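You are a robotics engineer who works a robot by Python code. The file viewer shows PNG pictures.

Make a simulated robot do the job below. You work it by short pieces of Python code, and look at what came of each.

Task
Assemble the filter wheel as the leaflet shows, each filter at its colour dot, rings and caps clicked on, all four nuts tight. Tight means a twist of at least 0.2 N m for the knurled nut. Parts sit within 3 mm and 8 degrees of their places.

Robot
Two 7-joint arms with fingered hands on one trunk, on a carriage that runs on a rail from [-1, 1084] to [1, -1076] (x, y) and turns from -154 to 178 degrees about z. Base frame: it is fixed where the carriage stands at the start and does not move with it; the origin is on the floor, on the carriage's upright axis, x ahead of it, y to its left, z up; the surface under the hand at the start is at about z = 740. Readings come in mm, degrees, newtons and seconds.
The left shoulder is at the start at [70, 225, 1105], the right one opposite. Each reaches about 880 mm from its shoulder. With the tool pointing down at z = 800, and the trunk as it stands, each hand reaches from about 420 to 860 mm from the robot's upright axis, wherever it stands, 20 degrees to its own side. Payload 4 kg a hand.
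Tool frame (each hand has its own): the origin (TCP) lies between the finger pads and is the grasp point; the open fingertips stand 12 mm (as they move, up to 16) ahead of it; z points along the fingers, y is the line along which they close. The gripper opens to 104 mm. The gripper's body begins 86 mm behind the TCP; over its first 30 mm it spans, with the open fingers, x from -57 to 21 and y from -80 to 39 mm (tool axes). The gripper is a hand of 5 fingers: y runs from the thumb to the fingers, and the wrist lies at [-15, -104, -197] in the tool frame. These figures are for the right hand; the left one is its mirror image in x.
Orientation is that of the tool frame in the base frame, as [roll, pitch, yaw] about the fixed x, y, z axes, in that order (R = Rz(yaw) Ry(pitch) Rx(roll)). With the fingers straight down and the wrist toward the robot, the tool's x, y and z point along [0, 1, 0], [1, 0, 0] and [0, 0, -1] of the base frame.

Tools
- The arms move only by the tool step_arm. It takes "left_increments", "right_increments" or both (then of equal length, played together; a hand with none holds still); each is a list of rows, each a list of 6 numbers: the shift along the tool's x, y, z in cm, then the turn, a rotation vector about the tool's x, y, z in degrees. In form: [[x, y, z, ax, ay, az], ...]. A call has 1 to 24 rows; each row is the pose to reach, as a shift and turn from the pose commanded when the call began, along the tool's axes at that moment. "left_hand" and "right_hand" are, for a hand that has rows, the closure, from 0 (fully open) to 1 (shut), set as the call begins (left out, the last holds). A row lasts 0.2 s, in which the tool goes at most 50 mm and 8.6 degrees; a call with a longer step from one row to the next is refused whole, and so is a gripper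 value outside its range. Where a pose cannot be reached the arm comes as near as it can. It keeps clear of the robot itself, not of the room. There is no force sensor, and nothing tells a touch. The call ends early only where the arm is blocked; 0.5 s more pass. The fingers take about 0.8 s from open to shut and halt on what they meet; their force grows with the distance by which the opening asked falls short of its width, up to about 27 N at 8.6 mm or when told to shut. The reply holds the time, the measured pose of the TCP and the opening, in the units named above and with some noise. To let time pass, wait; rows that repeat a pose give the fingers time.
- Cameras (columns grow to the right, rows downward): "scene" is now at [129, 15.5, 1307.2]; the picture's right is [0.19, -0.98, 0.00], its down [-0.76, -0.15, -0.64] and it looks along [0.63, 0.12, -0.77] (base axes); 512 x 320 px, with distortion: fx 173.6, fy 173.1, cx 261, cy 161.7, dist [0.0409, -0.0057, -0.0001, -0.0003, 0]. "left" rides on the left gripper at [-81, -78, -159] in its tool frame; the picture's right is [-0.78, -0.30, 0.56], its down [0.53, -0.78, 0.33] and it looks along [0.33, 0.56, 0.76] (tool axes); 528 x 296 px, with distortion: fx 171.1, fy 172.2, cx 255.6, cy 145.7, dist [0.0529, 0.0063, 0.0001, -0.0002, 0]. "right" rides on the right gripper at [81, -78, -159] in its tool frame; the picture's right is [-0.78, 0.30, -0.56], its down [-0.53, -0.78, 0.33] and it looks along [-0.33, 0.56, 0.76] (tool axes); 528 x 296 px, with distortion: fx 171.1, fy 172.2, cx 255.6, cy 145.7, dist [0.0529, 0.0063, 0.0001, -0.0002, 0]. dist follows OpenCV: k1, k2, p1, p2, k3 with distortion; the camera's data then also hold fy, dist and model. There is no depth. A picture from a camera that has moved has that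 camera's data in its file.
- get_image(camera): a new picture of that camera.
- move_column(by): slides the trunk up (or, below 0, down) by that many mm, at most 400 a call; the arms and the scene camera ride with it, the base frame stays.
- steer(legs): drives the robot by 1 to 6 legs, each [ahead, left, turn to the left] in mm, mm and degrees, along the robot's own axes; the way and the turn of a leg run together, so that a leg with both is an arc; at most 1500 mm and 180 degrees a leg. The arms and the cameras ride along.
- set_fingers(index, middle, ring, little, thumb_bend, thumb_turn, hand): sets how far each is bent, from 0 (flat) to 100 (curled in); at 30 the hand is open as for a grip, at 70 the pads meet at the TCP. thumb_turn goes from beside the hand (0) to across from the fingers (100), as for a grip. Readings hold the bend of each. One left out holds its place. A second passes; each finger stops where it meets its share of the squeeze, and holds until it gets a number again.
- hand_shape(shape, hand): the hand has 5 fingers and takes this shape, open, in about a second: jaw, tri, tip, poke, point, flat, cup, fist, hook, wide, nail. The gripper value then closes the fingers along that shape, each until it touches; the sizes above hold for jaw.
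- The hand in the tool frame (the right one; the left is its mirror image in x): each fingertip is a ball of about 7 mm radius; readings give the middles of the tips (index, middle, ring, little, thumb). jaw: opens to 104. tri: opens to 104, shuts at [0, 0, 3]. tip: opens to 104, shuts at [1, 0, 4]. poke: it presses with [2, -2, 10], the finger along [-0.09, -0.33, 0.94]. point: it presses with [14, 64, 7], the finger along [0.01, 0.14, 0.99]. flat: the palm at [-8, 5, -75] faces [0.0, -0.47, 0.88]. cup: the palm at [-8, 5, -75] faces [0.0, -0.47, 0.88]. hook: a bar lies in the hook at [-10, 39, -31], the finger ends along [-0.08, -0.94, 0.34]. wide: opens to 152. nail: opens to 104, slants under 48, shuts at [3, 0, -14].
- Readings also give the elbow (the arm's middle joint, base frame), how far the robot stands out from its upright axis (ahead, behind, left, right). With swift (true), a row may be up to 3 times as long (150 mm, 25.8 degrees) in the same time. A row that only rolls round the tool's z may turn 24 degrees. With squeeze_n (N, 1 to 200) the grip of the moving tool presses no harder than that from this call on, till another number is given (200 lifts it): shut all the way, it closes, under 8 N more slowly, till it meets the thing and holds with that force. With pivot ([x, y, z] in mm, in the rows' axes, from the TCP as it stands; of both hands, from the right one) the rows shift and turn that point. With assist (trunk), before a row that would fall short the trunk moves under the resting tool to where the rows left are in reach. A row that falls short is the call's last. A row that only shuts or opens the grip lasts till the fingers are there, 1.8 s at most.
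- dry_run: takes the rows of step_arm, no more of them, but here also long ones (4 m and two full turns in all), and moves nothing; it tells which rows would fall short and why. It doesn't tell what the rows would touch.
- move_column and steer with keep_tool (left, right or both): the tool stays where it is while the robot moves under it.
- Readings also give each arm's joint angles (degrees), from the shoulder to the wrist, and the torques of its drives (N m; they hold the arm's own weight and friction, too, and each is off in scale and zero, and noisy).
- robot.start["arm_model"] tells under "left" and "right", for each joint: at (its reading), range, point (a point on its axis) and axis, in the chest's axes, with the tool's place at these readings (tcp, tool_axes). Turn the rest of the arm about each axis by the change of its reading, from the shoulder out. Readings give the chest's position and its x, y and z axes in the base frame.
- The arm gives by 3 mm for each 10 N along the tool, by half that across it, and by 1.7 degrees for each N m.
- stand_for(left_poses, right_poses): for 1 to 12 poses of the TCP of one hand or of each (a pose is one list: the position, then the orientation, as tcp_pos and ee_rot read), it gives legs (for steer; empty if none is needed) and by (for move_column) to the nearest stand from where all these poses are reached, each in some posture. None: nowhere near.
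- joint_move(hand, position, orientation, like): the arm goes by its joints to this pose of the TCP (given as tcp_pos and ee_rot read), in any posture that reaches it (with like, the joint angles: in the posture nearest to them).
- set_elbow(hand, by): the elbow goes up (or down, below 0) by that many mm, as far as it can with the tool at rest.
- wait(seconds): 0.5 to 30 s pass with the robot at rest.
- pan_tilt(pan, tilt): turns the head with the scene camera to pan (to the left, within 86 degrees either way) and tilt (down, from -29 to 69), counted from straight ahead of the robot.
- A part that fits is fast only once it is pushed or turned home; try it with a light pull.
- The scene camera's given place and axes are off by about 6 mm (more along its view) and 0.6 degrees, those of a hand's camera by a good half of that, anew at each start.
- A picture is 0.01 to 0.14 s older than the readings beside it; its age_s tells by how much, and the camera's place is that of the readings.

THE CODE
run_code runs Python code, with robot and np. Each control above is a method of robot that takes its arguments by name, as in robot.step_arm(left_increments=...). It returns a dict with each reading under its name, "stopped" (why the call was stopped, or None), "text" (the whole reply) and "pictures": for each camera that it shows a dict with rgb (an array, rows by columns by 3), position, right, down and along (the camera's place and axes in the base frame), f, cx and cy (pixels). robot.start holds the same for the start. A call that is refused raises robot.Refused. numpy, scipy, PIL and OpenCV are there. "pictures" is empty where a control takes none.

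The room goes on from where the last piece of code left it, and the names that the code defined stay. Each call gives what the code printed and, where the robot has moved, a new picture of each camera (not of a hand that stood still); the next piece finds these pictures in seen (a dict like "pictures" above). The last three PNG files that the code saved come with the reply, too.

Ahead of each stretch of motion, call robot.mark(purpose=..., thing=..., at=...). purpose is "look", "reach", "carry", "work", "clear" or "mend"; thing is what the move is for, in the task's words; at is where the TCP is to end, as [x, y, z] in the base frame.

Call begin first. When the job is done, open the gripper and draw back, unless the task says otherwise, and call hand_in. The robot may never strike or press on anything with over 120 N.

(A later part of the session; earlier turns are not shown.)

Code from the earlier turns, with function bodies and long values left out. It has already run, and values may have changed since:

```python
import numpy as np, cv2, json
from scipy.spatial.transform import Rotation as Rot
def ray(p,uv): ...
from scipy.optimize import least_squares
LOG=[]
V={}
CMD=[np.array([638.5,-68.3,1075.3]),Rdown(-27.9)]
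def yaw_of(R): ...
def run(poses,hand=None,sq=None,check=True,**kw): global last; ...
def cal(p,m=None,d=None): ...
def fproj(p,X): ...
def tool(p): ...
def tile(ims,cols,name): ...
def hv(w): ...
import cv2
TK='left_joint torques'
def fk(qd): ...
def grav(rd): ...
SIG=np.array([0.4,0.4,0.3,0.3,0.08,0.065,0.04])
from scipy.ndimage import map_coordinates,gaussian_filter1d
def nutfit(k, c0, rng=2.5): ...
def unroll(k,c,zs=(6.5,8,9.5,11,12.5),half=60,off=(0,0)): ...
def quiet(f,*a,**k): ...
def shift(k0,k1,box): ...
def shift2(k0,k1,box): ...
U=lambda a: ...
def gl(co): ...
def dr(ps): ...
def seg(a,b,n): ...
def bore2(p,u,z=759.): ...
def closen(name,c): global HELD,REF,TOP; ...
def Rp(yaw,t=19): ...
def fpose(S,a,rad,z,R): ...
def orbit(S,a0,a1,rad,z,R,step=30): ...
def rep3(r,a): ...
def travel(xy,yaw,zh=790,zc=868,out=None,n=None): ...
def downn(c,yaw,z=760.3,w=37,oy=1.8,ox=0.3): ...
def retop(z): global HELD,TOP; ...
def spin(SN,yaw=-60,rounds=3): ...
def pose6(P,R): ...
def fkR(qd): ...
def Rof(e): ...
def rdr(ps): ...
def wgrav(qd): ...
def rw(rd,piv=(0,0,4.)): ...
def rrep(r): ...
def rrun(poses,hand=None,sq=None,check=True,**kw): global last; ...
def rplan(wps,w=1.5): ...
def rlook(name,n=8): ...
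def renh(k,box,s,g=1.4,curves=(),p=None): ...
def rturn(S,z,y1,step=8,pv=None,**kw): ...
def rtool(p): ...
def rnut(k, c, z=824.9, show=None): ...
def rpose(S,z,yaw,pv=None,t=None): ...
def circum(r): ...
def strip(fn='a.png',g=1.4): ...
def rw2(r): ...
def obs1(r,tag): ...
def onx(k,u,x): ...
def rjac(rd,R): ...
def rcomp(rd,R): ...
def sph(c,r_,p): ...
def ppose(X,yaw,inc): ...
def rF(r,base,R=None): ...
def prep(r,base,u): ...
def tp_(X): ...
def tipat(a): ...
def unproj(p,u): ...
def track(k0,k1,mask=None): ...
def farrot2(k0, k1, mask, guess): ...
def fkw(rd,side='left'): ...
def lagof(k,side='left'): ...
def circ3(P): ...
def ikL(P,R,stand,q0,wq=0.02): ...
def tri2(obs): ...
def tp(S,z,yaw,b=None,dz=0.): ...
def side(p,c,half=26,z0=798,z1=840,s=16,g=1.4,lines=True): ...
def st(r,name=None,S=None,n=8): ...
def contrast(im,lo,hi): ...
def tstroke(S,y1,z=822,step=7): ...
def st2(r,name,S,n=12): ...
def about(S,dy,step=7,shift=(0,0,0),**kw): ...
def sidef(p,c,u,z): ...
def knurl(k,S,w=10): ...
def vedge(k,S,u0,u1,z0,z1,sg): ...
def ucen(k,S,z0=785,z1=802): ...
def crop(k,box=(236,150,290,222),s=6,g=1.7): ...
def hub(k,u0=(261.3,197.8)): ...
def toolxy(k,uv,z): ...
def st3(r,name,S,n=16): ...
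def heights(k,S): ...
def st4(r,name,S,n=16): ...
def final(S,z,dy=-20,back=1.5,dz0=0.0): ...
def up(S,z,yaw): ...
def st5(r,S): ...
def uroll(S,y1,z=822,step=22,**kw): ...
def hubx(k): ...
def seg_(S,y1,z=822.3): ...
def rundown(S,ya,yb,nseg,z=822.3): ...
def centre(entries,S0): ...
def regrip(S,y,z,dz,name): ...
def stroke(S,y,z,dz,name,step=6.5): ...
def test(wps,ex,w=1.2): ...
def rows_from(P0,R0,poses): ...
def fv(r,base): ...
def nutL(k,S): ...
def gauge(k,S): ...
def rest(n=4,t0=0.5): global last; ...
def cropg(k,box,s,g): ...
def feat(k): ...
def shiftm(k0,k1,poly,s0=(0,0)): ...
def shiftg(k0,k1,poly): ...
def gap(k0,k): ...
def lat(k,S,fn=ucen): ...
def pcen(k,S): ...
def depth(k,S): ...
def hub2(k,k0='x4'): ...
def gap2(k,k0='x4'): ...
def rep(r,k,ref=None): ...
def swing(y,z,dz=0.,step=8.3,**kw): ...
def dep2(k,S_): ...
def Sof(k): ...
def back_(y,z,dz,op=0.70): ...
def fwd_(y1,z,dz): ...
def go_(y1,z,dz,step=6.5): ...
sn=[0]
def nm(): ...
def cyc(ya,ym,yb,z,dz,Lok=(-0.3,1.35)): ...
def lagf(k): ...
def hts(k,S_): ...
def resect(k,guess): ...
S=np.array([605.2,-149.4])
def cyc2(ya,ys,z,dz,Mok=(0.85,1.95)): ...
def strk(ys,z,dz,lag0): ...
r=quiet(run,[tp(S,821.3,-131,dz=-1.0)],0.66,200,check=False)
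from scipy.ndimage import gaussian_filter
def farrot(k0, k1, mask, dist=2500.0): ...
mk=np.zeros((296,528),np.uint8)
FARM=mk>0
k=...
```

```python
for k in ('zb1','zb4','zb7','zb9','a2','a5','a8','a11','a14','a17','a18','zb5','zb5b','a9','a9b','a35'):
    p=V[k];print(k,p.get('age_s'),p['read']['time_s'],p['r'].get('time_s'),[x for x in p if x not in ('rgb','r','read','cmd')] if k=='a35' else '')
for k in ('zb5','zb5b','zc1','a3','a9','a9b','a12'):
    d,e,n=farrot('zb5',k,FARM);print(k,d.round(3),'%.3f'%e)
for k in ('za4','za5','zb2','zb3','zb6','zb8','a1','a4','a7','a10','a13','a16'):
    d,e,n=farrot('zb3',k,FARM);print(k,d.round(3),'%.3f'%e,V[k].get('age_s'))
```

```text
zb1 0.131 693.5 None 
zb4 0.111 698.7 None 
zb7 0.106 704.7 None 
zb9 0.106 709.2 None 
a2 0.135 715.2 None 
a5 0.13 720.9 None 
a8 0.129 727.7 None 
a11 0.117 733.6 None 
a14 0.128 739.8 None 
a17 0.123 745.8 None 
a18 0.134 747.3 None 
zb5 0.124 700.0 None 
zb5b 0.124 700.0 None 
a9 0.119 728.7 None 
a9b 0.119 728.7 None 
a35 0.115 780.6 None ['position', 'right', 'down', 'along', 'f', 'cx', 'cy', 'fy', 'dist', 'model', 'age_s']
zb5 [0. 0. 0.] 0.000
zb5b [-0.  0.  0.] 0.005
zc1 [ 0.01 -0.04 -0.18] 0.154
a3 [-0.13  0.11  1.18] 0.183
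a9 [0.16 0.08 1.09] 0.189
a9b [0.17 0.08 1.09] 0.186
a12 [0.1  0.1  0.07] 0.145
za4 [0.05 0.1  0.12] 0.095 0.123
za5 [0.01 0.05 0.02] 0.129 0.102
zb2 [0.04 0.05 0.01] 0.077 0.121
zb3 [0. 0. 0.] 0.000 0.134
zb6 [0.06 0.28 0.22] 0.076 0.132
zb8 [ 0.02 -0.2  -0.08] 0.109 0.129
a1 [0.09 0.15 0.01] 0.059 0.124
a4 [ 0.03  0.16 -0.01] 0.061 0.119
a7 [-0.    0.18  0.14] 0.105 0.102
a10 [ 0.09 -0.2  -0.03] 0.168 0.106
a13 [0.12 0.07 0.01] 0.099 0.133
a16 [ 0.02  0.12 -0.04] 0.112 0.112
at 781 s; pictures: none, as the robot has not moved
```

```python
print(SIG)
def force(rd,ref=None):
    ax,pt,tcp,Rt_=fk(rd['left_joint angles']);dt=np.array(rd[TK])-grav(rd)
    if ref is not None:dt=dt-(np.array(ref[TK])-grav(ref))
    J=np.array([np.cross(ax[i],(tcp+Rt_@[0,0,3.6]-pt[i])/1000) for i in range(7)])
    w=1/np.array([0.5,0.5,0.3,0.3,0.12,0.12,0.1]);F=np.linalg.lstsq(J*w[:,None],dt*w,rcond=None)[0]
    return -Rt_.T@F,(dt-J@F)
for k in ('z2','z3','z4','z5','z6','z7','z8','z9','za0','za1','za2','zc','zd','zg','zi','zj','za4','za5','zb1','zb3','zb4','zb7','zb9','a2','a5','a8','a11','a14','a15','a17','a18','a25','a26','a27','a28','a30','a31','a33','a34','a35'):
    rd=V[k]['read'];c=V[k]['cmd'];T,_=tool(V[k]);F,e=force(rd);y=yaw_of(c[1]);Fw=c[1]@F;lag=(T+rd['left_tcp_pos'])/2-c[0];ft=np.array(rd['left_fingertips'])
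    print('%-4s yaw %4.0f'%(k,y),'F fwd %5.1f y %5.1f up %5.1f'%(Fw@U(y+90),Fw@U(y),Fw[2]),'| lag fwd %4.1f y %4.1f up %4.1f'%(lag@U(y+90),lag@U(y),lag[2]),'d %.1f'%(ft[0,1]-ft[4,1]),e.round(2))
```

```text
[0.4  0.4  0.3  0.3  0.08 0.07 0.04]
z2   yaw  -11 F fwd   0.3 y  -0.2 up  -0.8 | lag fwd  0.9 y  0.0 up -0.7 d 49.8 [ 0.06 -0.03  0.32  0.03  0.02 -0.   -0.01]
z3   yaw  -11 F fwd   0.2 y  -1.1 up  -0.5 | lag fwd  1.2 y -0.2 up  0.7 d 33.6 [-0.02 -0.06 -0.11 -0.06 -0.    0.01 -0.05]
z4   yaw  -11 F fwd   0.3 y  -2.3 up   5.2 | lag fwd  0.2 y  0.1 up  2.8 d 34.6 [ 0.16 -0.19  0.01 -0.17  0.01  0.01 -0.05]
z5   yaw  -11 F fwd   0.8 y  -1.5 up  -6.6 | lag fwd  1.3 y  0.1 up -1.0 d 35.5 [-0.28 -0.41 -0.06 -0.22 -0.09  0.    0.02]
z6   yaw  -11 F fwd   0.2 y  -2.1 up  -5.5 | lag fwd  0.6 y  0.1 up -1.6 d 35.5 [-0.17 -0.54 -0.09 -0.35 -0.09  0.01  0.01]
z7   yaw  -11 F fwd  -0.5 y   0.4 up  -0.1 | lag fwd  0.8 y  0.3 up -0.1 d 39.5 [-0.07 -0.1   0.39  0.02 -0.01  0.   -0.  ]
z8   yaw  -11 F fwd  -0.2 y  -1.5 up  -0.7 | lag fwd  1.6 y  0.4 up -0.8 d 32.8 [ 0.   -0.61  0.08 -0.41 -0.06  0.01 -0.  ]
z9   yaw  -11 F fwd   0.9 y  -1.3 up  11.5 | lag fwd  0.8 y  0.3 up  6.6 d 32.9 [ 0.45 -0.04  0.05 -0.12  0.07 -0.   -0.03]
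za0  yaw  -11 F fwd   0.8 y  -1.0 up  11.8 | lag fwd  0.7 y  0.2 up  6.6 d 32.9 [ 0.76  0.34  0.27  0.11  0.19  0.01 -0.14]
za1  yaw  -11 F fwd   0.7 y  -1.0 up  11.9 | lag fwd  0.8 y  0.2 up  6.7 d 32.9 [ 0.84  0.23  0.39  0.04  0.19  0.01 -0.14]
za2  yaw  -11 F fwd  -2.9 y  -4.9 up  16.0 | lag fwd -7.2 y  0.1 up 10.1 d -27.4 [-0.18 -0.41 -0.49 -0.33  0.04  0.13 -0.65]
zc   yaw  -36 F fwd  -0.8 y   0.5 up  -0.1 | lag fwd  1.3 y -0.3 up -0.0 d 37.6 [-0.29 -0.57 -0.19 -0.29 -0.12 -0.   -0.07]
zd   yaw  -36 F fwd  -3.2 y   2.4 up  -0.7 | lag fwd -2.0 y  0.5 up  0.1 d 30.9 [-0.47 -0.73  0.15 -0.27 -0.11 -0.01 -0.01]
zg   yaw  -36 F fwd  -6.0 y  -0.6 up  -1.2 | lag fwd -3.3 y -0.2 up -0.8 d 26.1 [-1.02 -0.39  0.23 -0.02 -0.15  0.03 -0.02]
zi   yaw  -36 F fwd   0.9 y  -1.5 up   0.4 | lag fwd  2.6 y -0.8 up -0.4 d 32.0 [-0.63 -0.2  -0.2  -0.07 -0.15  0.02 -0.01]
zj   yaw  -36 F fwd  10.9 y  -2.5 up  -0.0 | lag fwd  8.1 y -2.0 up -0.2 d 21.8 [-0.67  0.18 -0.34  0.08 -0.14  0.05 -0.07]
za4  yaw  -10 F fwd  -0.3 y  -0.5 up  -0.4 | lag fwd  0.4 y  0.2 up -0.3 d 49.4 [-0.2   0.03  0.06  0.08 -0.01  0.01 -0.07]
za5  yaw  -10 F fwd   0.2 y  -1.2 up  -0.5 | lag fwd  0.8 y -0.1 up -0.8 d 33.5 [-0.2  -0.03  0.03  0.03 -0.02  0.01 -0.05]
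zb1  yaw  -30 F fwd   3.6 y  -0.8 up  -1.2 | lag fwd  5.4 y -0.2 up -0.6 d 31.2 [-0.16 -0.25 -0.06 -0.13 -0.04  0.01 -0.1 ]
zb3  yaw  -10 F fwd  -0.1 y   0.1 up  -0.6 | lag fwd  1.3 y -0.2 up -0.5 d 34.3 [ 0.14  0.07  0.09  0.03  0.03 -0.    0.01]
zb4  yaw  -28 F fwd  -0.0 y  -0.4 up   0.4 | lag fwd  1.6 y -0.2 up  0.6 d 31.9 [-0.9   0.37 -0.55  0.2  -0.17  0.06 -0.08]
zb7  yaw  -30 F fwd  -6.4 y   1.3 up  -1.2 | lag fwd -2.4 y -0.0 up -0.9 d 30.1 [-1.08 -0.27  0.09  0.02 -0.17  0.04 -0.05]
zb9  yaw  -30 F fwd  -0.3 y  -1.5 up  -1.8 | lag fwd  1.8 y -0.6 up -0.0 d 32.9 [-0.9  -0.08 -0.13  0.05 -0.16  0.04 -0.03]
a2   yaw  -30 F fwd   0.9 y   0.8 up  -0.8 | lag fwd  0.8 y  0.0 up -0.8 d 32.1 [-0.94  0.09 -0.06  0.16 -0.14  0.05 -0.04]
a5   yaw  -30 F fwd  -2.6 y   0.0 up  -1.2 | lag fwd -1.8 y -0.9 up -0.6 d 31.9 [-0.6  -0.38 -0.32 -0.21 -0.16  0.03 -0.09]
a8   yaw  -30 F fwd  -0.3 y  -2.0 up  -0.7 | lag fwd  1.7 y -1.3 up  0.1 d 31.5 [-0.35 -0.37 -0.1  -0.18 -0.09  0.02 -0.1 ]
a11  yaw  -30 F fwd   0.3 y  -1.1 up   0.5 | lag fwd  0.7 y  0.2 up  0.2 d 31.0 [-0.57  0.32 -0.25  0.18 -0.06  0.06 -0.15]
a14  yaw  -30 F fwd   1.1 y  -2.9 up   0.7 | lag fwd  1.1 y -1.0 up  0.3 d 31.7 [-0.22  0.04 -0.21 -0.01 -0.03  0.03 -0.15]
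a15  yaw  -42 F fwd  -4.4 y  -2.3 up   1.7 | lag fwd -1.7 y -0.1 up  0.5 d 30.8 [-1.    0.39 -0.23  0.2  -0.16  0.08 -0.08]
a17  yaw  -32 F fwd -12.9 y   0.7 up   0.3 | lag fwd -8.3 y  0.9 up  0.5 d 21.4 [-0.56 -0.84  0.42 -0.25 -0.09 -0.   -0.03]
a18  yaw  -32 F fwd  -0.6 y  -0.9 up  -0.3 | lag fwd -0.9 y -0.2 up -1.4 d 49.3 [-0.14 -0.59 -0.25 -0.36 -0.12 -0.01 -0.  ]
a25  yaw  -74 F fwd   0.7 y  -0.2 up   0.0 | lag fwd  1.5 y -1.0 up  0.0 d 32.2 [-1.83 -0.29  0.14 -0.16 -0.24  0.03  0.02]
a26  yaw  -96 F fwd  -2.7 y  -3.2 up   0.8 | lag fwd -0.2 y -1.2 up -0.0 d 32.2 [-1.46 -0.62  0.11 -0.07 -0.21 -0.05 -0.08]
a27  yaw -118 F fwd -10.1 y  -6.3 up   4.0 | lag fwd  0.3 y -0.4 up -1.0 d 32.3 [-2.12 -0.61  0.23  0.38 -0.41 -0.21 -0.06]
a28  yaw -140 F fwd -11.3 y  -5.0 up   3.9 | lag fwd -0.7 y -1.4 up -0.2 d 32.3 [-0.74 -1.62  1.05 -0.7  -0.22  0.31 -0.02]
a30  yaw  -80 F fwd  -0.1 y  -1.3 up  -0.6 | lag fwd  0.5 y -0.4 up -0.3 d 32.7 [-1.75 -0.14 -0.07 -0.2  -0.3   0.04 -0.03]
a31  yaw -110 F fwd -10.0 y  -6.3 up   2.1 | lag fwd -2.6 y -1.3 up -0.3 d 30.9 [-1.72 -0.14  0.45 -0.08 -0.18  0.02 -0.03]
a33  yaw -112 F fwd   3.1 y  -3.8 up   2.7 | lag fwd  4.3 y -1.7 up  0.5 d 31.0 [-2.12 -0.21  0.41 -0.15 -0.42  0.03 -0.05]
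a34  yaw -131 F fwd   1.5 y  -5.4 up   4.0 | lag fwd  5.9 y -2.0 up -0.8 d 24.1 [-2.28 -1.81  1.45 -0.47 -0.13  0.26 -0.13]
a35  yaw -131 F fwd -11.7 y  -6.1 up   4.7 | lag fwd  1.3 y -1.2 up  0.1 d 50.7 [-1.81 -1.3   1.12 -0.16 -0.21  0.15 -0.  ]
at 781 s; pictures: none, as the robot has not moved
```

```python
for k in ('z2','z3','z4','z5','z6','z7','z8','z9','za0','za1'):
    c=V[k]['cmd'];S_=np.array([752.8,-175.8]);cc,w=pcen(k,S_);cb=vedge(k,S_,cc-4.5,cc+4.5,800,809,-1);T,_=tool(V[k])
    print(gap2(k),'| hand z rel cover %.2f'%(cal(V[k])['position'][2]-cb[0]),V[k]['read']['left_bend'])
tile([crop(k,(226,140,296,225),7,1.5) for k in ('z3','z4','z5','z8','z9','za1')],3,'a.png')
for k in ('zb3','zb4','zb8','zb9','a7','a8','a13','a14','a15','a17','a29','a30','a31','a32','a33'):print(k,V[k]['read']['left_bend'],V[k]['read']['left_gripper_width'])
```

```text
z2      t 663.4 yaw  -11 ix  5.44  1.10 hub -5.49 -5.67 gap  6.77 | d 49.8 w 34.3 mid bend 93 | hand z rel cover 6.82 [57.0, 93.0, 95.0, 96.0, 57.0, 100.0]
z3      t 664.7 yaw  -11 ix  0.36  0.52 hub  0.53 -3.44 gap  3.96 | d 33.6 w 22.8 mid bend 97 | hand z rel cover 6.19 [63.0, 97.0, 99.0, 100.0, 60.0, 100.0]
z4      t 665.5 yaw  -11 ix  0.19  0.60 hub  1.35 -3.34 gap  3.94 | d 34.6 w 22.4 mid bend 100 | hand z rel cover -0.28 [64.0, 100.0, 100.0, 100.0, 60.0, 100.0]
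z5      t 666.4 yaw  -11 ix -0.27  0.44 hub -1.20 -3.17 gap  3.61 | d 35.5 w 22.2 mid bend 100 | hand z rel cover 7.82 [64.0, 100.0, 100.0, 100.0, 61.0, 100.0]
z6      t 667.2 yaw  -11 ix -0.11  0.78 hub -1.33 -3.40 gap  4.18 | d 35.5 w 23.6 mid bend 100 | hand z rel cover 8.69 [65.0, 100.0, 100.0, 100.0, 61.0, 100.0]
z7      t 668.1 yaw  -11 ix -0.24  3.28 hub  3.34 -4.07 gap  7.35 | d 39.5 w 27.0 mid bend 100 | hand z rel cover 7.44 [61.0, 100.0, 100.0, 100.0, 59.0, 100.0]
z8      t 669.2 yaw  -11 ix -0.18  1.26 hub -0.02 -0.17 gap  1.43 | d 32.8 w 18.2 mid bend 97 | hand z rel cover 7.25 [63.0, 97.0, 99.0, 100.0, 62.0, 100.0]
z9      t 670.0 yaw  -11 ix  0.41  1.50 hub  2.14  0.47 gap  1.03 | d 32.9 w 17.8 mid bend 100 | hand z rel cover 0.65 [63.0, 100.0, 100.0, 100.0, 62.0, 100.0]
za0     t 670.5 yaw  -11 ix  0.33  1.52 hub -2.57  2.59 gap -1.08 | d 32.9 w 17.8 mid bend 100 | hand z rel cover -0.61 [63.0, 100.0, 100.0, 100.0, 63.0, 100.0]
za1     t 671.0 yaw  -11 ix  0.39  1.52 hub  2.29  0.58 gap  0.95 | d 32.9 w 17.9 mid bend 100 | hand z rel cover -0.38 [63.0, 100.0, 100.0, 100.0, 62.0, 100.0]
zb3 [63.0, 96.0, 98.0, 99.0, 61.0, 100.0] 20.8
zb4 [64.0, 100.0, 100.0, 100.0, 62.0, 100.0] 17.3
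zb8 [63.0, 97.0, 99.0, 100.0, 62.0, 100.0] 24.0
zb9 [64.0, 100.0, 100.0, 100.0, 62.0, 100.0] 18.6
a7 [62.0, 97.0, 99.0, 100.0, 64.0, 100.0] 17.2
a8 [63.0, 100.0, 100.0, 100.0, 64.0, 100.0] 14.2
a13 [63.0, 97.0, 99.0, 100.0, 62.0, 100.0] 19.9
a14 [62.0, 100.0, 100.0, 100.0, 62.0, 100.0] 16.5
a15 [64.0, 100.0, 100.0, 100.0, 62.0, 100.0] 16.7
a17 [69.0, 100.0, 100.0, 100.0, 64.0, 100.0] 14.9
a29 [63.0, 96.0, 98.0, 99.0, 61.0, 100.0] 24.1
a30 [63.0, 100.0, 100.0, 100.0, 61.0, 100.0] 18.7
a31 [64.0, 100.0, 100.0, 100.0, 61.0, 100.0] 18.3
a32 [63.0, 98.0, 100.0, 100.0, 62.0, 100.0] 17.9
a33 [64.0, 100.0, 100.0, 100.0, 62.0, 100.0] 14.7
at 781 s; pictures: a.png
```

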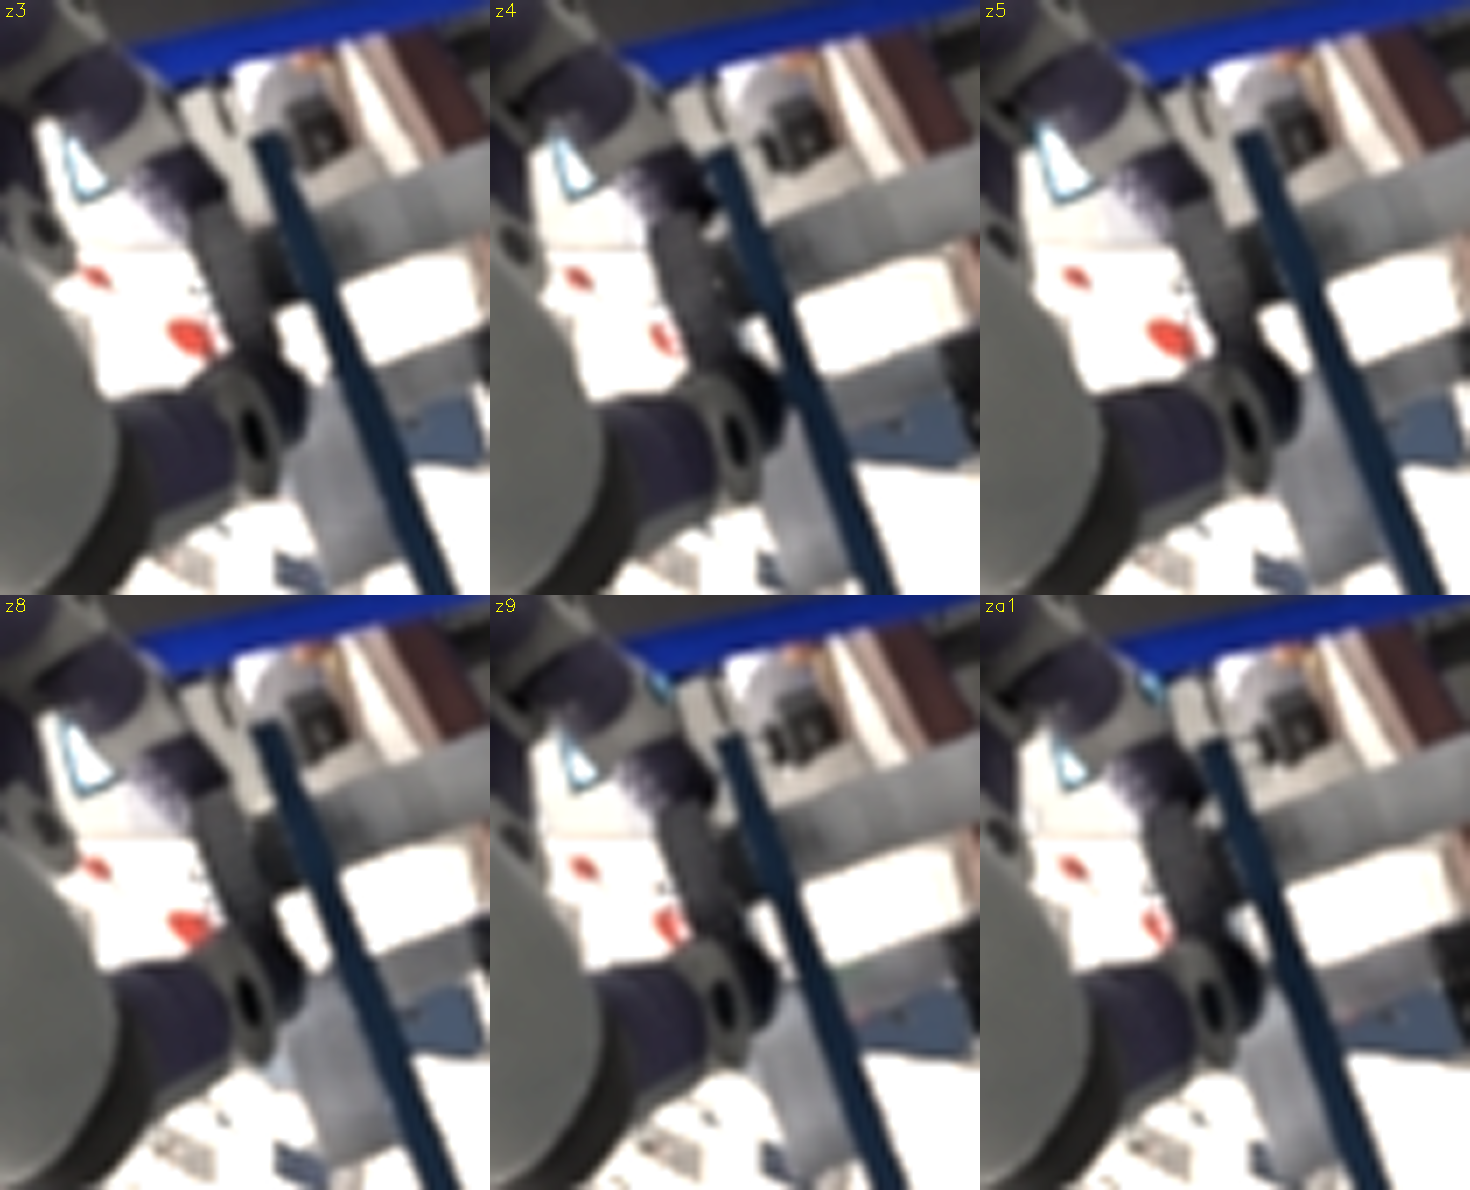

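```python
def cg(k,box=(215,118,290,228),s=7,g=1.5):
    im=crop(k,box,s,g).copy()
    for x in range(box[0]//10*10+10,box[2],10):
        for y in range(box[1]//10*10+10,box[3],10):cv2.circle(im,(int((x-box[0]+0.5)*s),int((y-box[1]+0.5)*s)),2,(0,255,0),-1)
    cv2.putText(im,'w %.1f'%V[k]['read']['left_gripper_width'],(4,40),0,0.6,(255,255,0),1);return im
tile([cg(k) for k in ('zb8','a7','zb2','zb9','a8','a5')],3,'a.png')
```

```text
at 781 s; pictures: a.png
```

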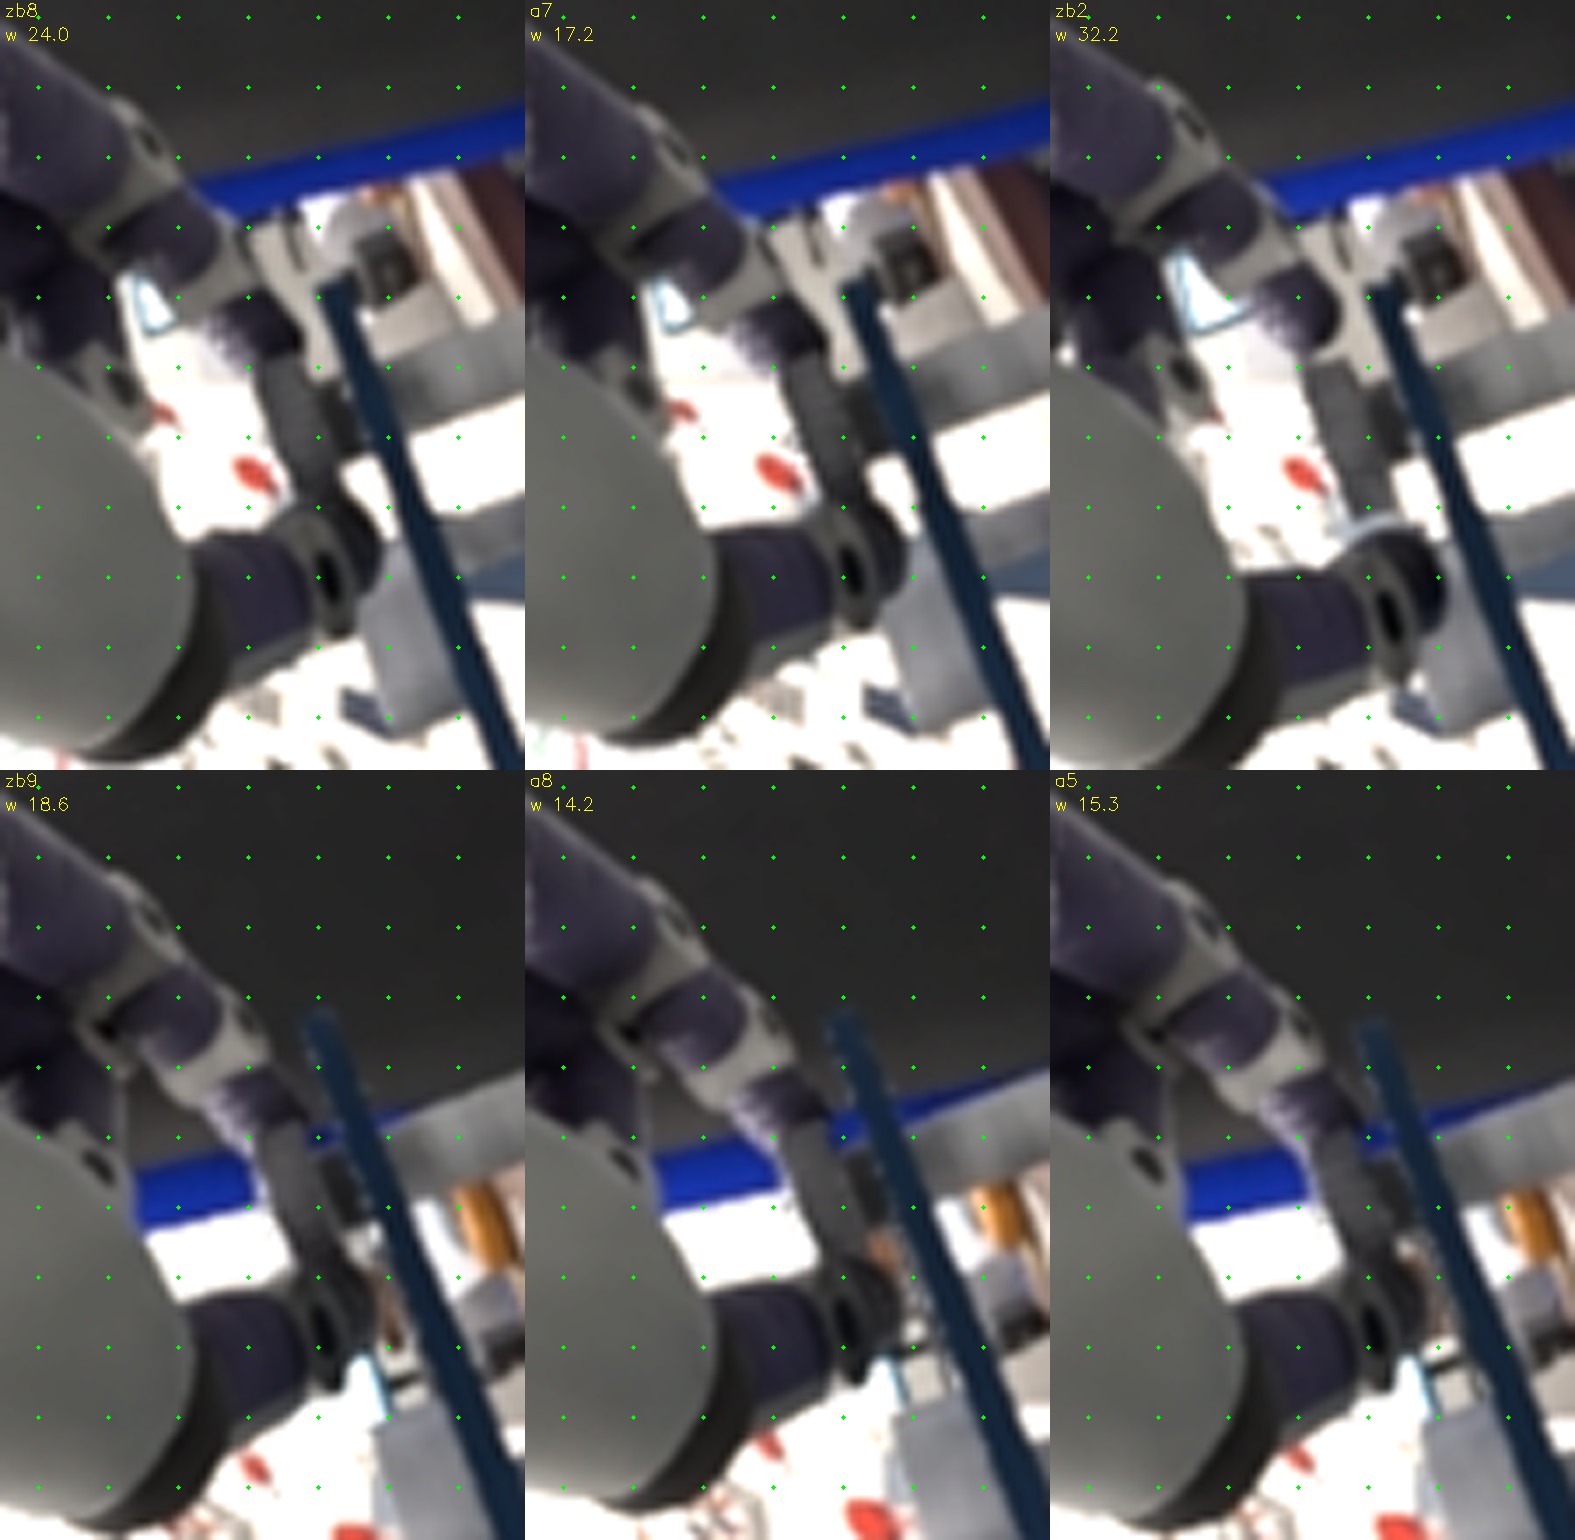

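```python
print(len(LOG),LOG[0]['r']['time_s'])
def line(e):
    rd=e['r'];c=e['cmd'];F,res=force(rd);Fw=c[1]@F;lag=np.array(rd['left_tcp_pos'])-c[0];ft=np.array(rd['left_fingertips'])
    return '%5.1f %-4s w %4.1f b%2.0f y%4.0f cmd %3.0f %4.0f %5.1f lagz %4.1f Fz %5.1f'%(rd['time_s'],rd['left_shape'],rd['left_gripper_width'],np.degrees(np.arccos(np.clip(-c[1][2,2],-1,1))),yaw_of(c[1]),*c[0],lag[2],Fw[2])
for e in LOG:
    if 100<e['r']['time_s']<260:print(line(e))
```

```text
400 7.0
100.9 tri  w 15.0 b 0 y -60 cmd 660 -134 788.7 lagz  0.0 Fz   0.1
101.9 tri  w 14.9 b 0 y -60 cmd 660 -134 783.9 lagz  0.0 Fz   2.2
102.7 tri  w 15.0 b 0 y -60 cmd 660 -134 782.1 lagz  1.4 Fz   5.4
103.7 tri  w 32.9 b 0 y -60 cmd 660 -134 783.1 lagz -0.3 Fz   0.4
104.6 tri  w 28.6 b 0 y -60 cmd 659 -134 783.4 lagz -0.9 Fz   0.1
105.3 tri  w 26.2 b 0 y -60 cmd 659 -134 783.4 lagz  0.3 Fz   1.4
106.7 tri  w 21.7 b 0 y -60 cmd 659 -134 797.4 lagz -1.1 Fz  -1.2
108.6 tri  w 17.9 b 0 y -60 cmd 648 -107 791.8 lagz  1.3 Fz   3.7
110.0 tri  w 37.5 b 0 y -60 cmd 648 -107 791.8 lagz  0.7 Fz  -1.0
110.9 tri  w 37.5 b 0 y -60 cmd 645 -107 786.6 lagz  0.3 Fz  -0.4
112.3 tri  w 19.6 b 0 y -60 cmd 645 -107 786.6 lagz  0.5 Fz  -0.2
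113.7 tri  w 18.5 b 0 y -60 cmd 660 -134 788.8 lagz -0.4 Fz  -0.4
114.9 tri  w 18.5 b 0 y -60 cmd 659 -135 784.2 lagz  0.7 Fz   0.2
115.6 tri  w 18.5 b 0 y -60 cmd 659 -134 782.4 lagz  1.9 Fz   2.1
116.5 tri  w 30.5 b 0 y -60 cmd 659 -134 783.9 lagz  0.6 Fz   0.8
120.3 tri  w 31.2 b 0 y  25 cmd 589  127 780.5 lagz -1.1 Fz   1.1
121.6 tri  w 31.2 b 0 y  25 cmd 588  128 761.8 lagz  0.1 Fz  -0.7
122.9 tri  w 16.2 b 0 y  25 cmd 588  128 761.8 lagz  0.6 Fz   0.8
124.1 tri  w  3.7 b 0 y  25 cmd 588  128 773.8 lagz  1.3 Fz   0.9
125.0 tri  w 31.1 b 0 y  25 cmd 588  128 773.8 lagz  1.1 Fz  -0.5
126.1 tri  w 31.1 b 0 y  25 cmd 582  125 759.6 lagz  0.4 Fz   1.4
127.3 tri  w 18.8 b 0 y  25 cmd 582  125 759.6 lagz  0.5 Fz  -0.0
128.4 tri  w 18.3 b 0 y  25 cmd 582  125 771.6 lagz -0.6 Fz   1.1
131.7 tri  w 17.5 b 0 y  75 cmd 649  -87 789.8 lagz -0.3 Fz   0.4
132.4 tri  w 17.6 b 0 y  75 cmd 648  -84 788.7 lagz  1.0 Fz  -1.0
133.4 tri  w 18.3 b 0 y  75 cmd 648  -84 783.7 lagz  1.1 Fz   1.5
133.9 tri  w 18.3 b 0 y  75 cmd 649  -84 782.3 lagz  1.4 Fz   3.8
134.8 tri  w 32.4 b 0 y  75 cmd 649  -84 783.8 lagz  0.0 Fz   0.6
138.0 tri  w 32.5 b 0 y  12 cmd 642  100 780.7 lagz -0.4 Fz   0.9
139.4 tri  w 32.5 b 0 y  12 cmd 641  102 759.6 lagz  0.1 Fz  -3.1
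140.7 tri  w 17.2 b 0 y  12 cmd 641  102 759.6 lagz  0.6 Fz  -0.0
143.9 tri  w 17.5 b 0 y  20 cmd 686  -50 790.0 lagz  0.1 Fz  -0.7
145.0 tri  w 17.5 b 0 y  20 cmd 687  -49 788.2 lagz  1.3 Fz  -1.6
146.0 tri  w 17.9 b 0 y  20 cmd 687  -49 784.4 lagz -0.4 Fz   1.8
146.6 tri  w 17.9 b 0 y  20 cmd 687  -49 783.0 lagz  0.9 Fz   1.7
147.5 tri  w 32.5 b 0 y  20 cmd 687  -49 784.5 lagz -0.6 Fz  -0.2
151.2 tri  w 36.7 b 0 y -60 cmd 446  170 780.7 lagz -0.7 Fz  -1.2
152.2 tri  w 36.7 b 0 y -60 cmd 446  171 759.6 lagz  0.3 Fz   2.1
153.8 tri  w 19.3 b 0 y -60 cmd 446  171 759.6 lagz  0.4 Fz  -0.6
157.3 tri  w 19.3 b 0 y -45 cmd 736  -64 789.0 lagz  0.0 Fz   0.1
158.0 tri  w 19.3 b 0 y -45 cmd 737  -65 787.2 lagz -0.2 Fz   0.6
158.7 tri  w 19.3 b 0 y -45 cmd 737  -64 783.8 lagz  1.1 Fz  -0.6
159.1 tri  w 19.3 b 0 y -45 cmd 737  -64 782.7 lagz  1.9 Fz   1.5
159.9 tri  w 31.3 b 0 y -45 cmd 737  -64 784.2 lagz  0.5 Fz  -0.2
164.3 tri  w 35.2 b 0 y -55 cmd 446  425 780.7 lagz -0.7 Fz  -0.5
165.3 tri  w 35.2 b 0 y -55 cmd 445  426 759.6 lagz -0.3 Fz   0.5
166.9 tri  w 19.0 b 0 y -55 cmd 445  426 759.6 lagz  0.0 Fz   0.4
171.7 tri  w 17.8 b 0 y -55 cmd 747 -115 788.0 lagz  0.7 Fz   1.4
172.3 tri  w 17.8 b 0 y -55 cmd 747 -116 786.1 lagz  0.1 Fz  -0.0
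173.4 tri  w 17.7 b 0 y -55 cmd 748 -116 782.9 lagz  1.4 Fz   2.7
173.8 tri  w 18.3 b 0 y -55 cmd 748 -116 782.0 lagz  2.1 Fz   3.5
174.7 tri  w 31.7 b 0 y -55 cmd 748 -116 784.0 lagz  0.2 Fz  -0.3
177.9 tri  w 41.7 b 0 y  -0 cmd 530  121 780.7 lagz -0.2 Fz  -0.1
179.2 tri  w 41.7 b 0 y   0 cmd 529  121 759.3 lagz -0.5 Fz  -2.3
180.3 tri  w 27.4 b 0 y   0 cmd 529  121 759.3 lagz -0.4 Fz   1.2
183.7 tri  w 26.4 b 0 y   6 cmd 709 -152 795.0 lagz -1.0 Fz   0.4
184.5 tri  w 26.6 b 0 y   6 cmd 710 -150 793.5 lagz  0.4 Fz  -0.4
185.5 tri  w 26.0 b 0 y   6 cmd 710 -150 788.4 lagz -1.1 Fz  -0.5
186.3 tri  w 26.0 b 0 y   6 cmd 710 -150 783.3 lagz  1.3 Fz   2.8
187.6 tri  w 36.2 b 0 y   6 cmd 709 -151 798.3 lagz -0.8 Fz   0.4
189.4 tri  w  0.0 b 0 y   6 cmd 710 -151 788.5 lagz  5.6 Fz   7.9
190.3 tri  w  0.0 b 0 y   6 cmd 710 -150 784.1 lagz  9.0 Fz  10.9
191.3 tri  w  0.0 b 0 y   6 cmd 708 -151 798.0 lagz -0.1 Fz  -1.3
192.5 tri  w 34.6 b 0 y   6 cmd 708 -151 798.0 lagz -0.2 Fz  -0.3
193.6 tri  w 35.1 b 0 y   6 cmd 709 -151 785.2 lagz -1.8 Fz  -0.4
194.6 tri  w 27.8 b 0 y   6 cmd 709 -151 785.2 lagz -1.7 Fz  -1.2
195.5 tri  w 24.7 b 0 y   6 cmd 709 -151 790.5 lagz  0.4 Fz   1.1
198.8 tri  w 39.4 b 0 y -38 cmd 450  106 780.7 lagz -0.3 Fz  -0.5
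200.0 tri  w 39.4 b 0 y -38 cmd 450  105 759.9 lagz -0.5 Fz  -1.4
201.3 tri  w 28.5 b 0 y -38 cmd 450  105 759.9 lagz  1.3 Fz   0.2
202.3 tri  w 22.7 b 0 y -38 cmd 450  105 771.9 lagz  0.0 Fz   1.1
203.2 tri  w 37.4 b 0 y -38 cmd 450  105 765.9 lagz  0.9 Fz  -0.2
204.4 tri  w 38.3 b 0 y -38 cmd 447  108 758.5 lagz  0.3 Fz  -0.2
205.3 tri  w 27.2 b 0 y -38 cmd 447  108 758.5 lagz  0.1 Fz  -0.8
208.7 tri  w 27.0 b 0 y -42 cmd 736  -64 794.5 lagz -0.1 Fz   1.1
209.5 tri  w 27.0 b 0 y -42 cmd 735  -64 789.1 lagz  0.6 Fz  -0.0
210.7 tri  w 25.3 b 0 y -42 cmd 735  -64 779.0 lagz  3.9 Fz   5.9
212.0 tri  w 25.3 b 0 y -42 cmd 735  -64 789.0 lagz -1.8 Fz  -3.9
215.8 tri  w 37.1 b 0 y  45 cmd 518  299 780.7 lagz -0.5 Fz   1.2
217.1 tri  w 37.1 b 0 y  45 cmd 518  301 758.7 lagz -0.8 Fz   0.3
218.1 tri  w 26.7 b 0 y  45 cmd 518  301 758.7 lagz -0.7 Fz  -0.9
221.9 tri  w 26.7 b 0 y  78 cmd 649  -87 793.7 lagz  0.4 Fz  -0.6
222.4 tri  w 26.7 b 0 y  78 cmd 647  -84 792.5 lagz  1.6 Fz  -0.3
223.2 tri  w 26.4 b 0 y  78 cmd 647  -84 787.4 lagz -1.5 Fz   0.4
224.5 tri  w 25.2 b 0 y  78 cmd 647  -84 778.6 lagz  4.7 Fz   9.6
225.8 tri  w 25.2 b 0 y  78 cmd 647  -84 789.1 lagz  0.4 Fz  -2.6
229.0 tri  w 39.5 b 0 y  45 cmd 518  231 780.7 lagz -0.6 Fz   0.2
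230.5 tri  w 39.5 b 0 y  45 cmd 518  233 759.2 lagz  0.8 Fz  -0.7
231.4 tri  w 27.7 b 0 y  45 cmd 518  233 759.2 lagz  0.6 Fz   0.6
232.4 tri  w 25.4 b 0 y  45 cmd 518  233 771.2 lagz -0.3 Fz   0.3
235.7 tri  w  0.0 b 0 y  70 cmd 686  -48 795.0 lagz -1.6 Fz  -0.5
240.6 tri  w 38.1 b 0 y -55 cmd 451  233 780.7 lagz -0.1 Fz  -0.3
241.8 tri  w 38.1 b 0 y -55 cmd 450  233 757.8 lagz  0.6 Fz  -0.0
242.7 tri  w 27.9 b 0 y -55 cmd 450  233 757.8 lagz  0.8 Fz   0.4
246.7 tri  w 28.5 b 0 y -54 cmd 659 -134 794.0 lagz -0.9 Fz  -1.6
247.4 tri  w 28.5 b 0 y -54 cmd 658 -134 792.8 lagz -0.4 Fz   1.1
248.5 tri  w 28.6 b 0 y -54 cmd 658 -134 787.7 lagz  0.1 Fz  -1.0
250.0 tri  w 26.2 b 0 y -54 cmd 658 -134 778.8 lagz  3.5 Fz   6.7
251.1 tri  w 26.6 b 0 y -54 cmd 658 -134 788.1 lagz -1.3 Fz  -2.5
255.0 tri  w 35.3 b 0 y -55 cmd 451  301 780.7 lagz -0.8 Fz  -0.7
256.2 tri  w 35.3 b 0 y -55 cmd 451  301 757.9 lagz -0.2 Fz   1.2
257.2 tri  w 25.8 b 0 y -55 cmd 451  301 757.9 lagz -0.2 Fz   1.1
at 781 s; pictures: none, as the robot has not moved
```

```python
def line(e):
    rd=e['r'];c=e['cmd'];F,res=force(rd);Fw=c[1]@F;lag=np.array(rd['left_tcp_pos'])-c[0];ft=np.array(rd['left_fingertips'])
    return '%5.1f %-4s w%4.1f b%2.0f y%4.0f c %3.0f %4.0f %5.1f lz%4.1f F%5.1f%5.1f%5.1f ix%5.1f%5.1f th%5.1f%6.1f'%(rd['time_s'],rd['left_shape'][:4],rd['left_gripper_width'],np.degrees(np.arccos(np.clip(-c[1][2,2],-1,1))),yaw_of(c[1]),*c[0],lag[2],*Fw,*ft[0,:2],*ft[4,:2])
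for e in LOG:
    if 260<e['r']['time_s']<545:print(line(e))
```

```text
21.2 th  0.2 -20.6
274.7 tri  w46.1 b42 y -13 c 574  143 763.7 lz-0.1 F  0.5  0.5 -0.6 ix -9.3 29.5 th  0.2 -32.2
276.7 tri  w40.0 b 0 y   5 c 576  136 780.7 lz 0.4 F  0.1  0.2 -0.0 ix -7.8 27.2 th -0.2 -27.9
277.8 tri  w40.0 b 0 y   5 c 575  138 757.9 lz 0.2 F -0.4  0.3  0.7 ix -7.8 27.2 th -0.2 -27.9
279.0 tri  w28.3 b 0 y   5 c 575  138 757.9 lz 0.4 F -0.4  0.1  0.8 ix -8.5 18.6 th  0.4 -24.7
282.0 tri  w27.1 b 0 y  19 c 689  -50 793.5 lz 0.4 F -0.3 -0.3  0.5 ix -8.2 18.4 th  0.0 -23.8
283.1 tri  w27.1 b 0 y  19 c 689  -50 788.4 lz 0.7 F -0.3  0.1  0.2 ix -8.2 18.4 th  0.0 -23.8
284.4 tri  w24.6 b 0 y  19 c 689  -50 778.5 lz 5.9 F -1.1 -0.2  8.5 ix -9.3 16.4 th  0.8 -21.9
285.5 tri  w24.9 b 0 y  19 c 689  -50 789.6 lz-0.3 F  0.6 -0.6 -4.2 ix -9.3 17.6 th  0.3 -23.2
289.6 tri  w38.9 b 0 y  55 c 663  459 807.7 lz-0.8 F -0.8 -0.6  0.3 ix -9.0 26.8 th -0.1 -28.2
291.2 tri  w38.9 b 0 y  55 c 663  460 768.0 lz-0.8 F -0.6  0.1  0.9 ix -9.0 26.8 th -0.1 -28.2
292.8 tri  w26.0 b 0 y  55 c 663  460 768.0 lz-0.9 F  0.4  0.1 -3.3 ix -9.5 20.1 th -0.3 -20.5
294.7 tri  w23.9 b 0 y  55 c 663  458 794.0 lz 0.2 F  1.6  0.8 -7.7 ix -7.9 20.0 th  0.2 -19.4
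299.4 tri  w23.6 b 1 y  33 c 693 -100 860.8 lz-0.2 F  0.0 -0.2 -5.2 ix -7.2 19.0 th  1.5 -19.5
300.2 tri  w23.6 b 1 y  35 c 695  -99 854.8 lz 0.2 F  0.2 -0.4 -5.6 ix -7.2 19.0 th  1.5 -19.5
301.5 tri  w23.6 b 1 y  35 c 694  -99 847.8 lz 0.5 F -0.5  0.2 -4.6 ix -7.2 19.0 th  1.5 -19.5
302.7 tri  w23.6 b 1 y  35 c 694  -99 840.3 lz 0.2 F  0.4 -0.7 -6.0 ix -7.2 19.0 th  1.5 -19.5
304.0 tri  w23.6 b 1 y  35 c 694  -99 828.3 lz 0.9 F  0.6 -2.0 -3.4 ix -7.2 19.0 th  1.5 -19.5
306.1 tri  w36.7 b 1 y  35 c 694  -99 827.5 lz-0.3 F -0.4  0.2  0.7 ix -7.1 25.1 th  0.0 -25.8
308.4 tri  w36.7 b 0 y  40 c 702  100 782.7 lz 1.4 F -0.9 -0.1  0.4 ix -7.1 25.1 th  0.0 -25.8
309.5 tri  w36.7 b 0 y  40 c 701  101 759.8 lz 0.8 F  0.6 -0.1 -1.2 ix -7.1 25.1 th  0.0 -25.8
311.0 tri  w17.4 b 0 y  40 c 701  101 759.8 lz 0.6 F  0.1  0.1  0.0 ix -9.2 14.6 th  0.4 -16.7
313.4 tri  w17.4 b 0 y  58 c 653   -2 848.0 lz 0.5 F -0.1 -0.3 -0.2 ix -9.2 14.6 th  0.4 -16.7
314.2 tri  w17.7 b 0 y  58 c 652   -1 845.0 lz 0.4 F -0.2  0.0 -0.0 ix -9.2 14.6 th -0.4 -17.1
315.2 tri  w17.7 b 0 y  58 c 651   -2 840.0 lz-0.5 F  0.1  0.2 -0.3 ix -9.2 14.6 th -0.4 -17.1
316.0 tri  w17.7 b 0 y  58 c 651   -2 836.2 lz 0.5 F -0.6  0.1 -0.0 ix -9.2 14.6 th -0.4 -17.1
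316.8 tri  w17.7 b 0 y  58 c 651   -2 832.4 lz 1.0 F  0.5 -0.6 -0.5 ix -9.2 14.6 th -0.4 -17.1
317.4 tri  w18.0 b 0 y  58 c 651   -2 828.6 lz 0.9 F  0.9 -0.6  0.5 ix -9.7 13.5 th -1.8 -17.9
318.0 tri  w18.5 b 0 y  58 c 651   -2 826.4 lz 2.9 F  2.4  0.4  4.0 ix -8.0 15.0 th -0.9 -16.7
319.6 tri  w19.1 b 0 y -10 c 652   -2 826.4 lz 3.0 F  0.7  0.1  2.2 ix -7.6 15.1 th -0.4 -17.6
320.9 tri  w19.2 b 0 y -80 c 652   -3 826.2 lz 1.7 F  1.3  0.4  2.6 ix -8.3 14.3 th  1.0 -17.9
322.4 tri  w18.1 b 0 y-150 c 652   -3 826.2 lz 1.5 F  1.4  0.1  2.7 ix -8.3 14.3 th -1.1 -18.2
323.0 tri  w23.8 b 0 y-150 c 652   -3 827.7 lz 0.2 F -0.5 -0.1 -0.8 ix -9.2 17.7 th -0.6 -21.0
361.3 tri  w45.7 b 0 y-150 c 652   -3 831.2 lz-0.1 F  0.1 -0.1  0.3 ix -9.9 28.9 th  0.8 -32.3
363.2 tri  w30.5 b 0 y-110 c 662   -6 824.7 lz 0.2 F  0.2  0.0  0.5 ix -8.5 22.9 th  0.9 -24.5
369.3 tri  w36.6 b 0 y-148 c 659   -7 824.7 lz 0.0 F  0.3  0.1  0.4 ix -9.6 24.6 th  0.2 -25.8
372.4 tri  w36.0 b45 y -60 c 655   -3 853.5 lz-0.3 F  0.6 -0.5 -0.4 ix -9.6 24.6 th  0.7 -24.3
375.1 tip  w35.1 b45 y -60 c 656   -5 825.3 lz 0.3 F -0.4 -0.1  0.4 ix  0.2 26.5 th -0.1 -25.9
376.6 tip  w16.1 b45 y -60 c 656   -5 824.3 lz 1.2 F -1.4  1.7  0.3 ix -0.2 16.3 th -0.5 -17.0
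377.6 tip  w16.0 b45 y -68 c 656   -4 824.3 lz 1.1 F  0.3  3.1  0.4 ix -0.2 16.3 th -1.0 -16.4
378.4 tip  w15.4 b45 y -76 c 655   -4 824.3 lz 0.6 F -2.6  4.2  1.9 ix -0.2 16.3 th -3.0 -15.8
378.9 tip  w15.8 b45 y -76 c 659   -3 820.7 lz 4.2 F -6.4  5.1  5.6 ix -0.2 16.3 th -3.0 -15.8
379.3 tip  w15.8 b45 y -76 c 662   -2 817.9 lz 5.3 F -9.7  5.8  9.8 ix -0.2 16.3 th -1.3 -16.0
380.0 tip  w16.4 b45 y -76 c 664   -2 815.1 lz 6.6 F-12.8  5.2 11.7 ix  0.3 15.2 th -1.8 -16.3
380.6 tip  w16.3 b45 y -76 c 658   -3 821.4 lz 1.8 F -3.9  3.5  4.0 ix  0.2 16.3 th  0.2 -17.0
381.5 tip  w27.7 b45 y -76 c 655   -4 826.6 lz-0.9 F -1.5  0.6  0.5 ix  0.0 20.2 th -0.2 -21.6
382.9 tip  w15.0 b45 y -76 c 655   -4 826.6 lz-0.9 F -0.5  1.3  0.2 ix  0.4 15.4 th -0.8 -16.5
384.0 tip  w13.4 b45 y -76 c 666    2 815.6 lz 4.9 F 13.4 -2.7  8.0 ix -3.1  1.9 th  3.7   2.4
384.8 tip  w 7.2 b45 y -76 c 666    2 824.6 lz 2.9 F  2.3  1.4  6.0 ix -6.0-15.8 th  2.1  14.1
386.0 tip  w20.3 b45 y -76 c 666    2 849.6 lz-0.5 F -1.8  0.1  0.3 ix -0.8 16.8 th  1.2 -17.6
391.9 tri  w38.7 b 0 y  55 c 507  167 783.0 lz-0.2 F  1.0  0.9 -2.0 ix -7.9 25.9 th  0.3 -26.3
393.1 tri  w38.7 b 0 y  55 c 506  170 759.8 lz 0.9 F -1.2 -0.1  1.7 ix -7.9 25.9 th  0.3 -26.3
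394.5 tri  w18.8 b 0 y  55 c 506  170 759.8 lz 1.0 F -0.0 -0.2  0.8 ix -7.7 15.9 th  0.2 -18.3
398.1 tri  w17.0 b 0 y  62 c 750 -176 848.0 lz 0.6 F -0.7  0.3 -0.4 ix -7.7 15.9 th -0.4 -16.8
399.6 tri  w17.1 b 0 y  62 c 751 -175 837.5 lz-0.3 F -0.2 -0.5  0.2 ix -7.7 15.9 th  0.6 -17.0
400.9 tri  w17.6 b 0 y  62 c 751 -175 826.6 lz 2.2 F -0.7 -0.4  3.0 ix -8.2 14.8 th  1.7 -17.7
405.9 tri  w32.1 b 0 y -60 c 751 -176 849.0 lz 1.0 F -0.0 -0.9 -1.1 ix -8.3 21.7 th  0.7 -25.0
411.9 poke w 0.0 b19 y -60 c 764 -165 826.5 lz 0.7 F  0.8  3.9  0.1 ix -2.1 -0.5 th -6.1  -4.0
417.4 poke w 0.0 b19 y -60 c 766 -166 826.6 lz 0.4 F  1.0  4.5 -0.1 ix -3.4 -2.9 th -5.9  -4.2
421.7 poke w 0.0 b 0 y  20 c 527  424 787.0 lz 0.0 F -1.5 -0.3  1.7 ix -2.7 -0.7 th -5.8  -2.6
424.2 tri  w36.6 b 0 y  20 c 527  424 759.8 lz-0.5 F -1.5 -0.5  2.2 ix -7.5 24.6 th -0.1 -22.6
426.0 tri  w17.2 b 0 y  20 c 527  424 759.8 lz-0.3 F -1.0 -0.4  0.1 ix -9.1 14.4 th -0.2 -17.3
430.0 tri  w16.9 b 0 y  62 c 788  -68 847.5 lz-0.4 F -0.0 -0.1 -0.8 ix -9.1 14.4 th  0.9 -17.0
431.5 tri  w16.8 b 0 y  62 c 789  -68 837.3 lz 0.3 F -0.6  0.3 -0.3 ix -9.1 14.4 th  0.9 -17.0
432.7 tri  w17.5 b 0 y  62 c 789  -68 826.2 lz 1.2 F -0.8  1.3  3.0 ix -9.1 14.4 th  0.4 -17.5
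437.0 tri  w29.9 b 0 y -60 c 789  -69 849.0 lz-0.1 F  0.4 -0.0 -0.2 ix -8.7 22.1 th -0.3 -22.8
442.9 poke w 0.0 b19 y -60 c 803  -58 827.1 lz 1.1 F  1.7  5.0 -0.3 ix -2.9 -4.2 th -5.6  -2.6
448.7 poke w 0.0 b19 y -60 c 803  -58 826.6 lz-1.8 F  2.6  4.8 -1.3 ix -2.1 -1.2 th -5.6  -2.6
453.6 poke w 0.0 b 0 y  62 c 446  365 787.0 lz 1.2 F  0.5  0.8 -2.1 ix -1.3  0.1 th -5.6  -2.6
458.3 tri  w33.3 b 0 y  62 c 447  365 759.5 lz 1.6 F  0.4  0.6 -0.0 ix -7.9 20.7 th -1.3 -15.5
460.3 tri  w21.5 b 0 y  62 c 447  365 759.5 lz 1.6 F -0.5  0.0  0.3 ix -7.9  4.6 th -1.0 -16.2
461.8 tri  w36.3 b 0 y  84 c 438  367 760.0 lz 0.6 F  0.2 -0.1 -0.1 ix -8.4 26.2 th  1.1 -26.6
462.4 tri  w36.3 b 0 y  84 c 437  369 760.0 lz-1.5 F -0.2  0.3 -0.3 ix -8.4 26.2 th  1.1 -26.6
464.0 tri  w16.1 b 0 y  84 c 437  369 760.0 lz-1.6 F  0.1  0.5 -0.6 ix -9.9 15.3 th  1.5 -17.0
468.1 tri  w15.7 b 0 y  62 c 602 -146 847.5 lz-0.3 F -0.2  0.3 -0.8 ix -8.5 14.1 th  0.6 -17.2
469.6 tri  w15.7 b 0 y  62 c 602 -146 837.3 lz 0.2 F -0.3  0.3 -0.2 ix -8.5 14.1 th  0.6 -17.2
470.9 tri  w15.8 b 0 y  62 c 602 -146 826.2 lz 2.6 F -0.1  0.4  4.2 ix -8.5 14.1 th  0.6 -17.2
475.3 tri  w29.0 b 0 y -80 c 603 -146 849.0 lz 0.1 F  0.9 -0.6 -1.2 ix -8.6 22.3 th -0.1 -23.1
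481.5 poke w 0.0 b19 y -80 c 619 -141 827.1 lz 1.6 F  1.6  1.7  1.1 ix -1.5  4.1 th -6.2  -4.4
486.8 poke w 0.0 b19 y -80 c 619 -141 826.6 lz-0.3 F  3.3  3.9  1.3 ix -1.9  2.2 th -6.2  -4.4
489.0 poke w 0.0 b 0 y -55 c 600 -120 895.0 lz 0.5 F -0.2  0.5  0.0 ix -1.3  0.5 th -6.2  -4.4
541.5 tip  w40.2 b68 y -55 c 598 -154 843.5 lz 1.5 F -0.4  0.4  0.8 ix -0.6 27.1 th  0.3 -28.7
542.6 tip  w31.4 b68 y -55 c 598 -155 822.0 lz-1.0 F  0.8  0.3  0.4 ix -0.8 25.0 th  0.0 -24.9
543.2 tip  w33.0 b68 y -55 c 598 -155 824.2 lz 0.1 F  0.4 -0.1 -0.1 ix -0.3 23.7 th  0.0 -24.9
544.7 tip  w16.7 b68 y -55 c 598 -155 824.2 lz 0.2 F  0.3  0.6  0.9 ix  0.0 14.9 th -0.1 -14.9
at 781 s; pictures: none, as the robot has not moved
```

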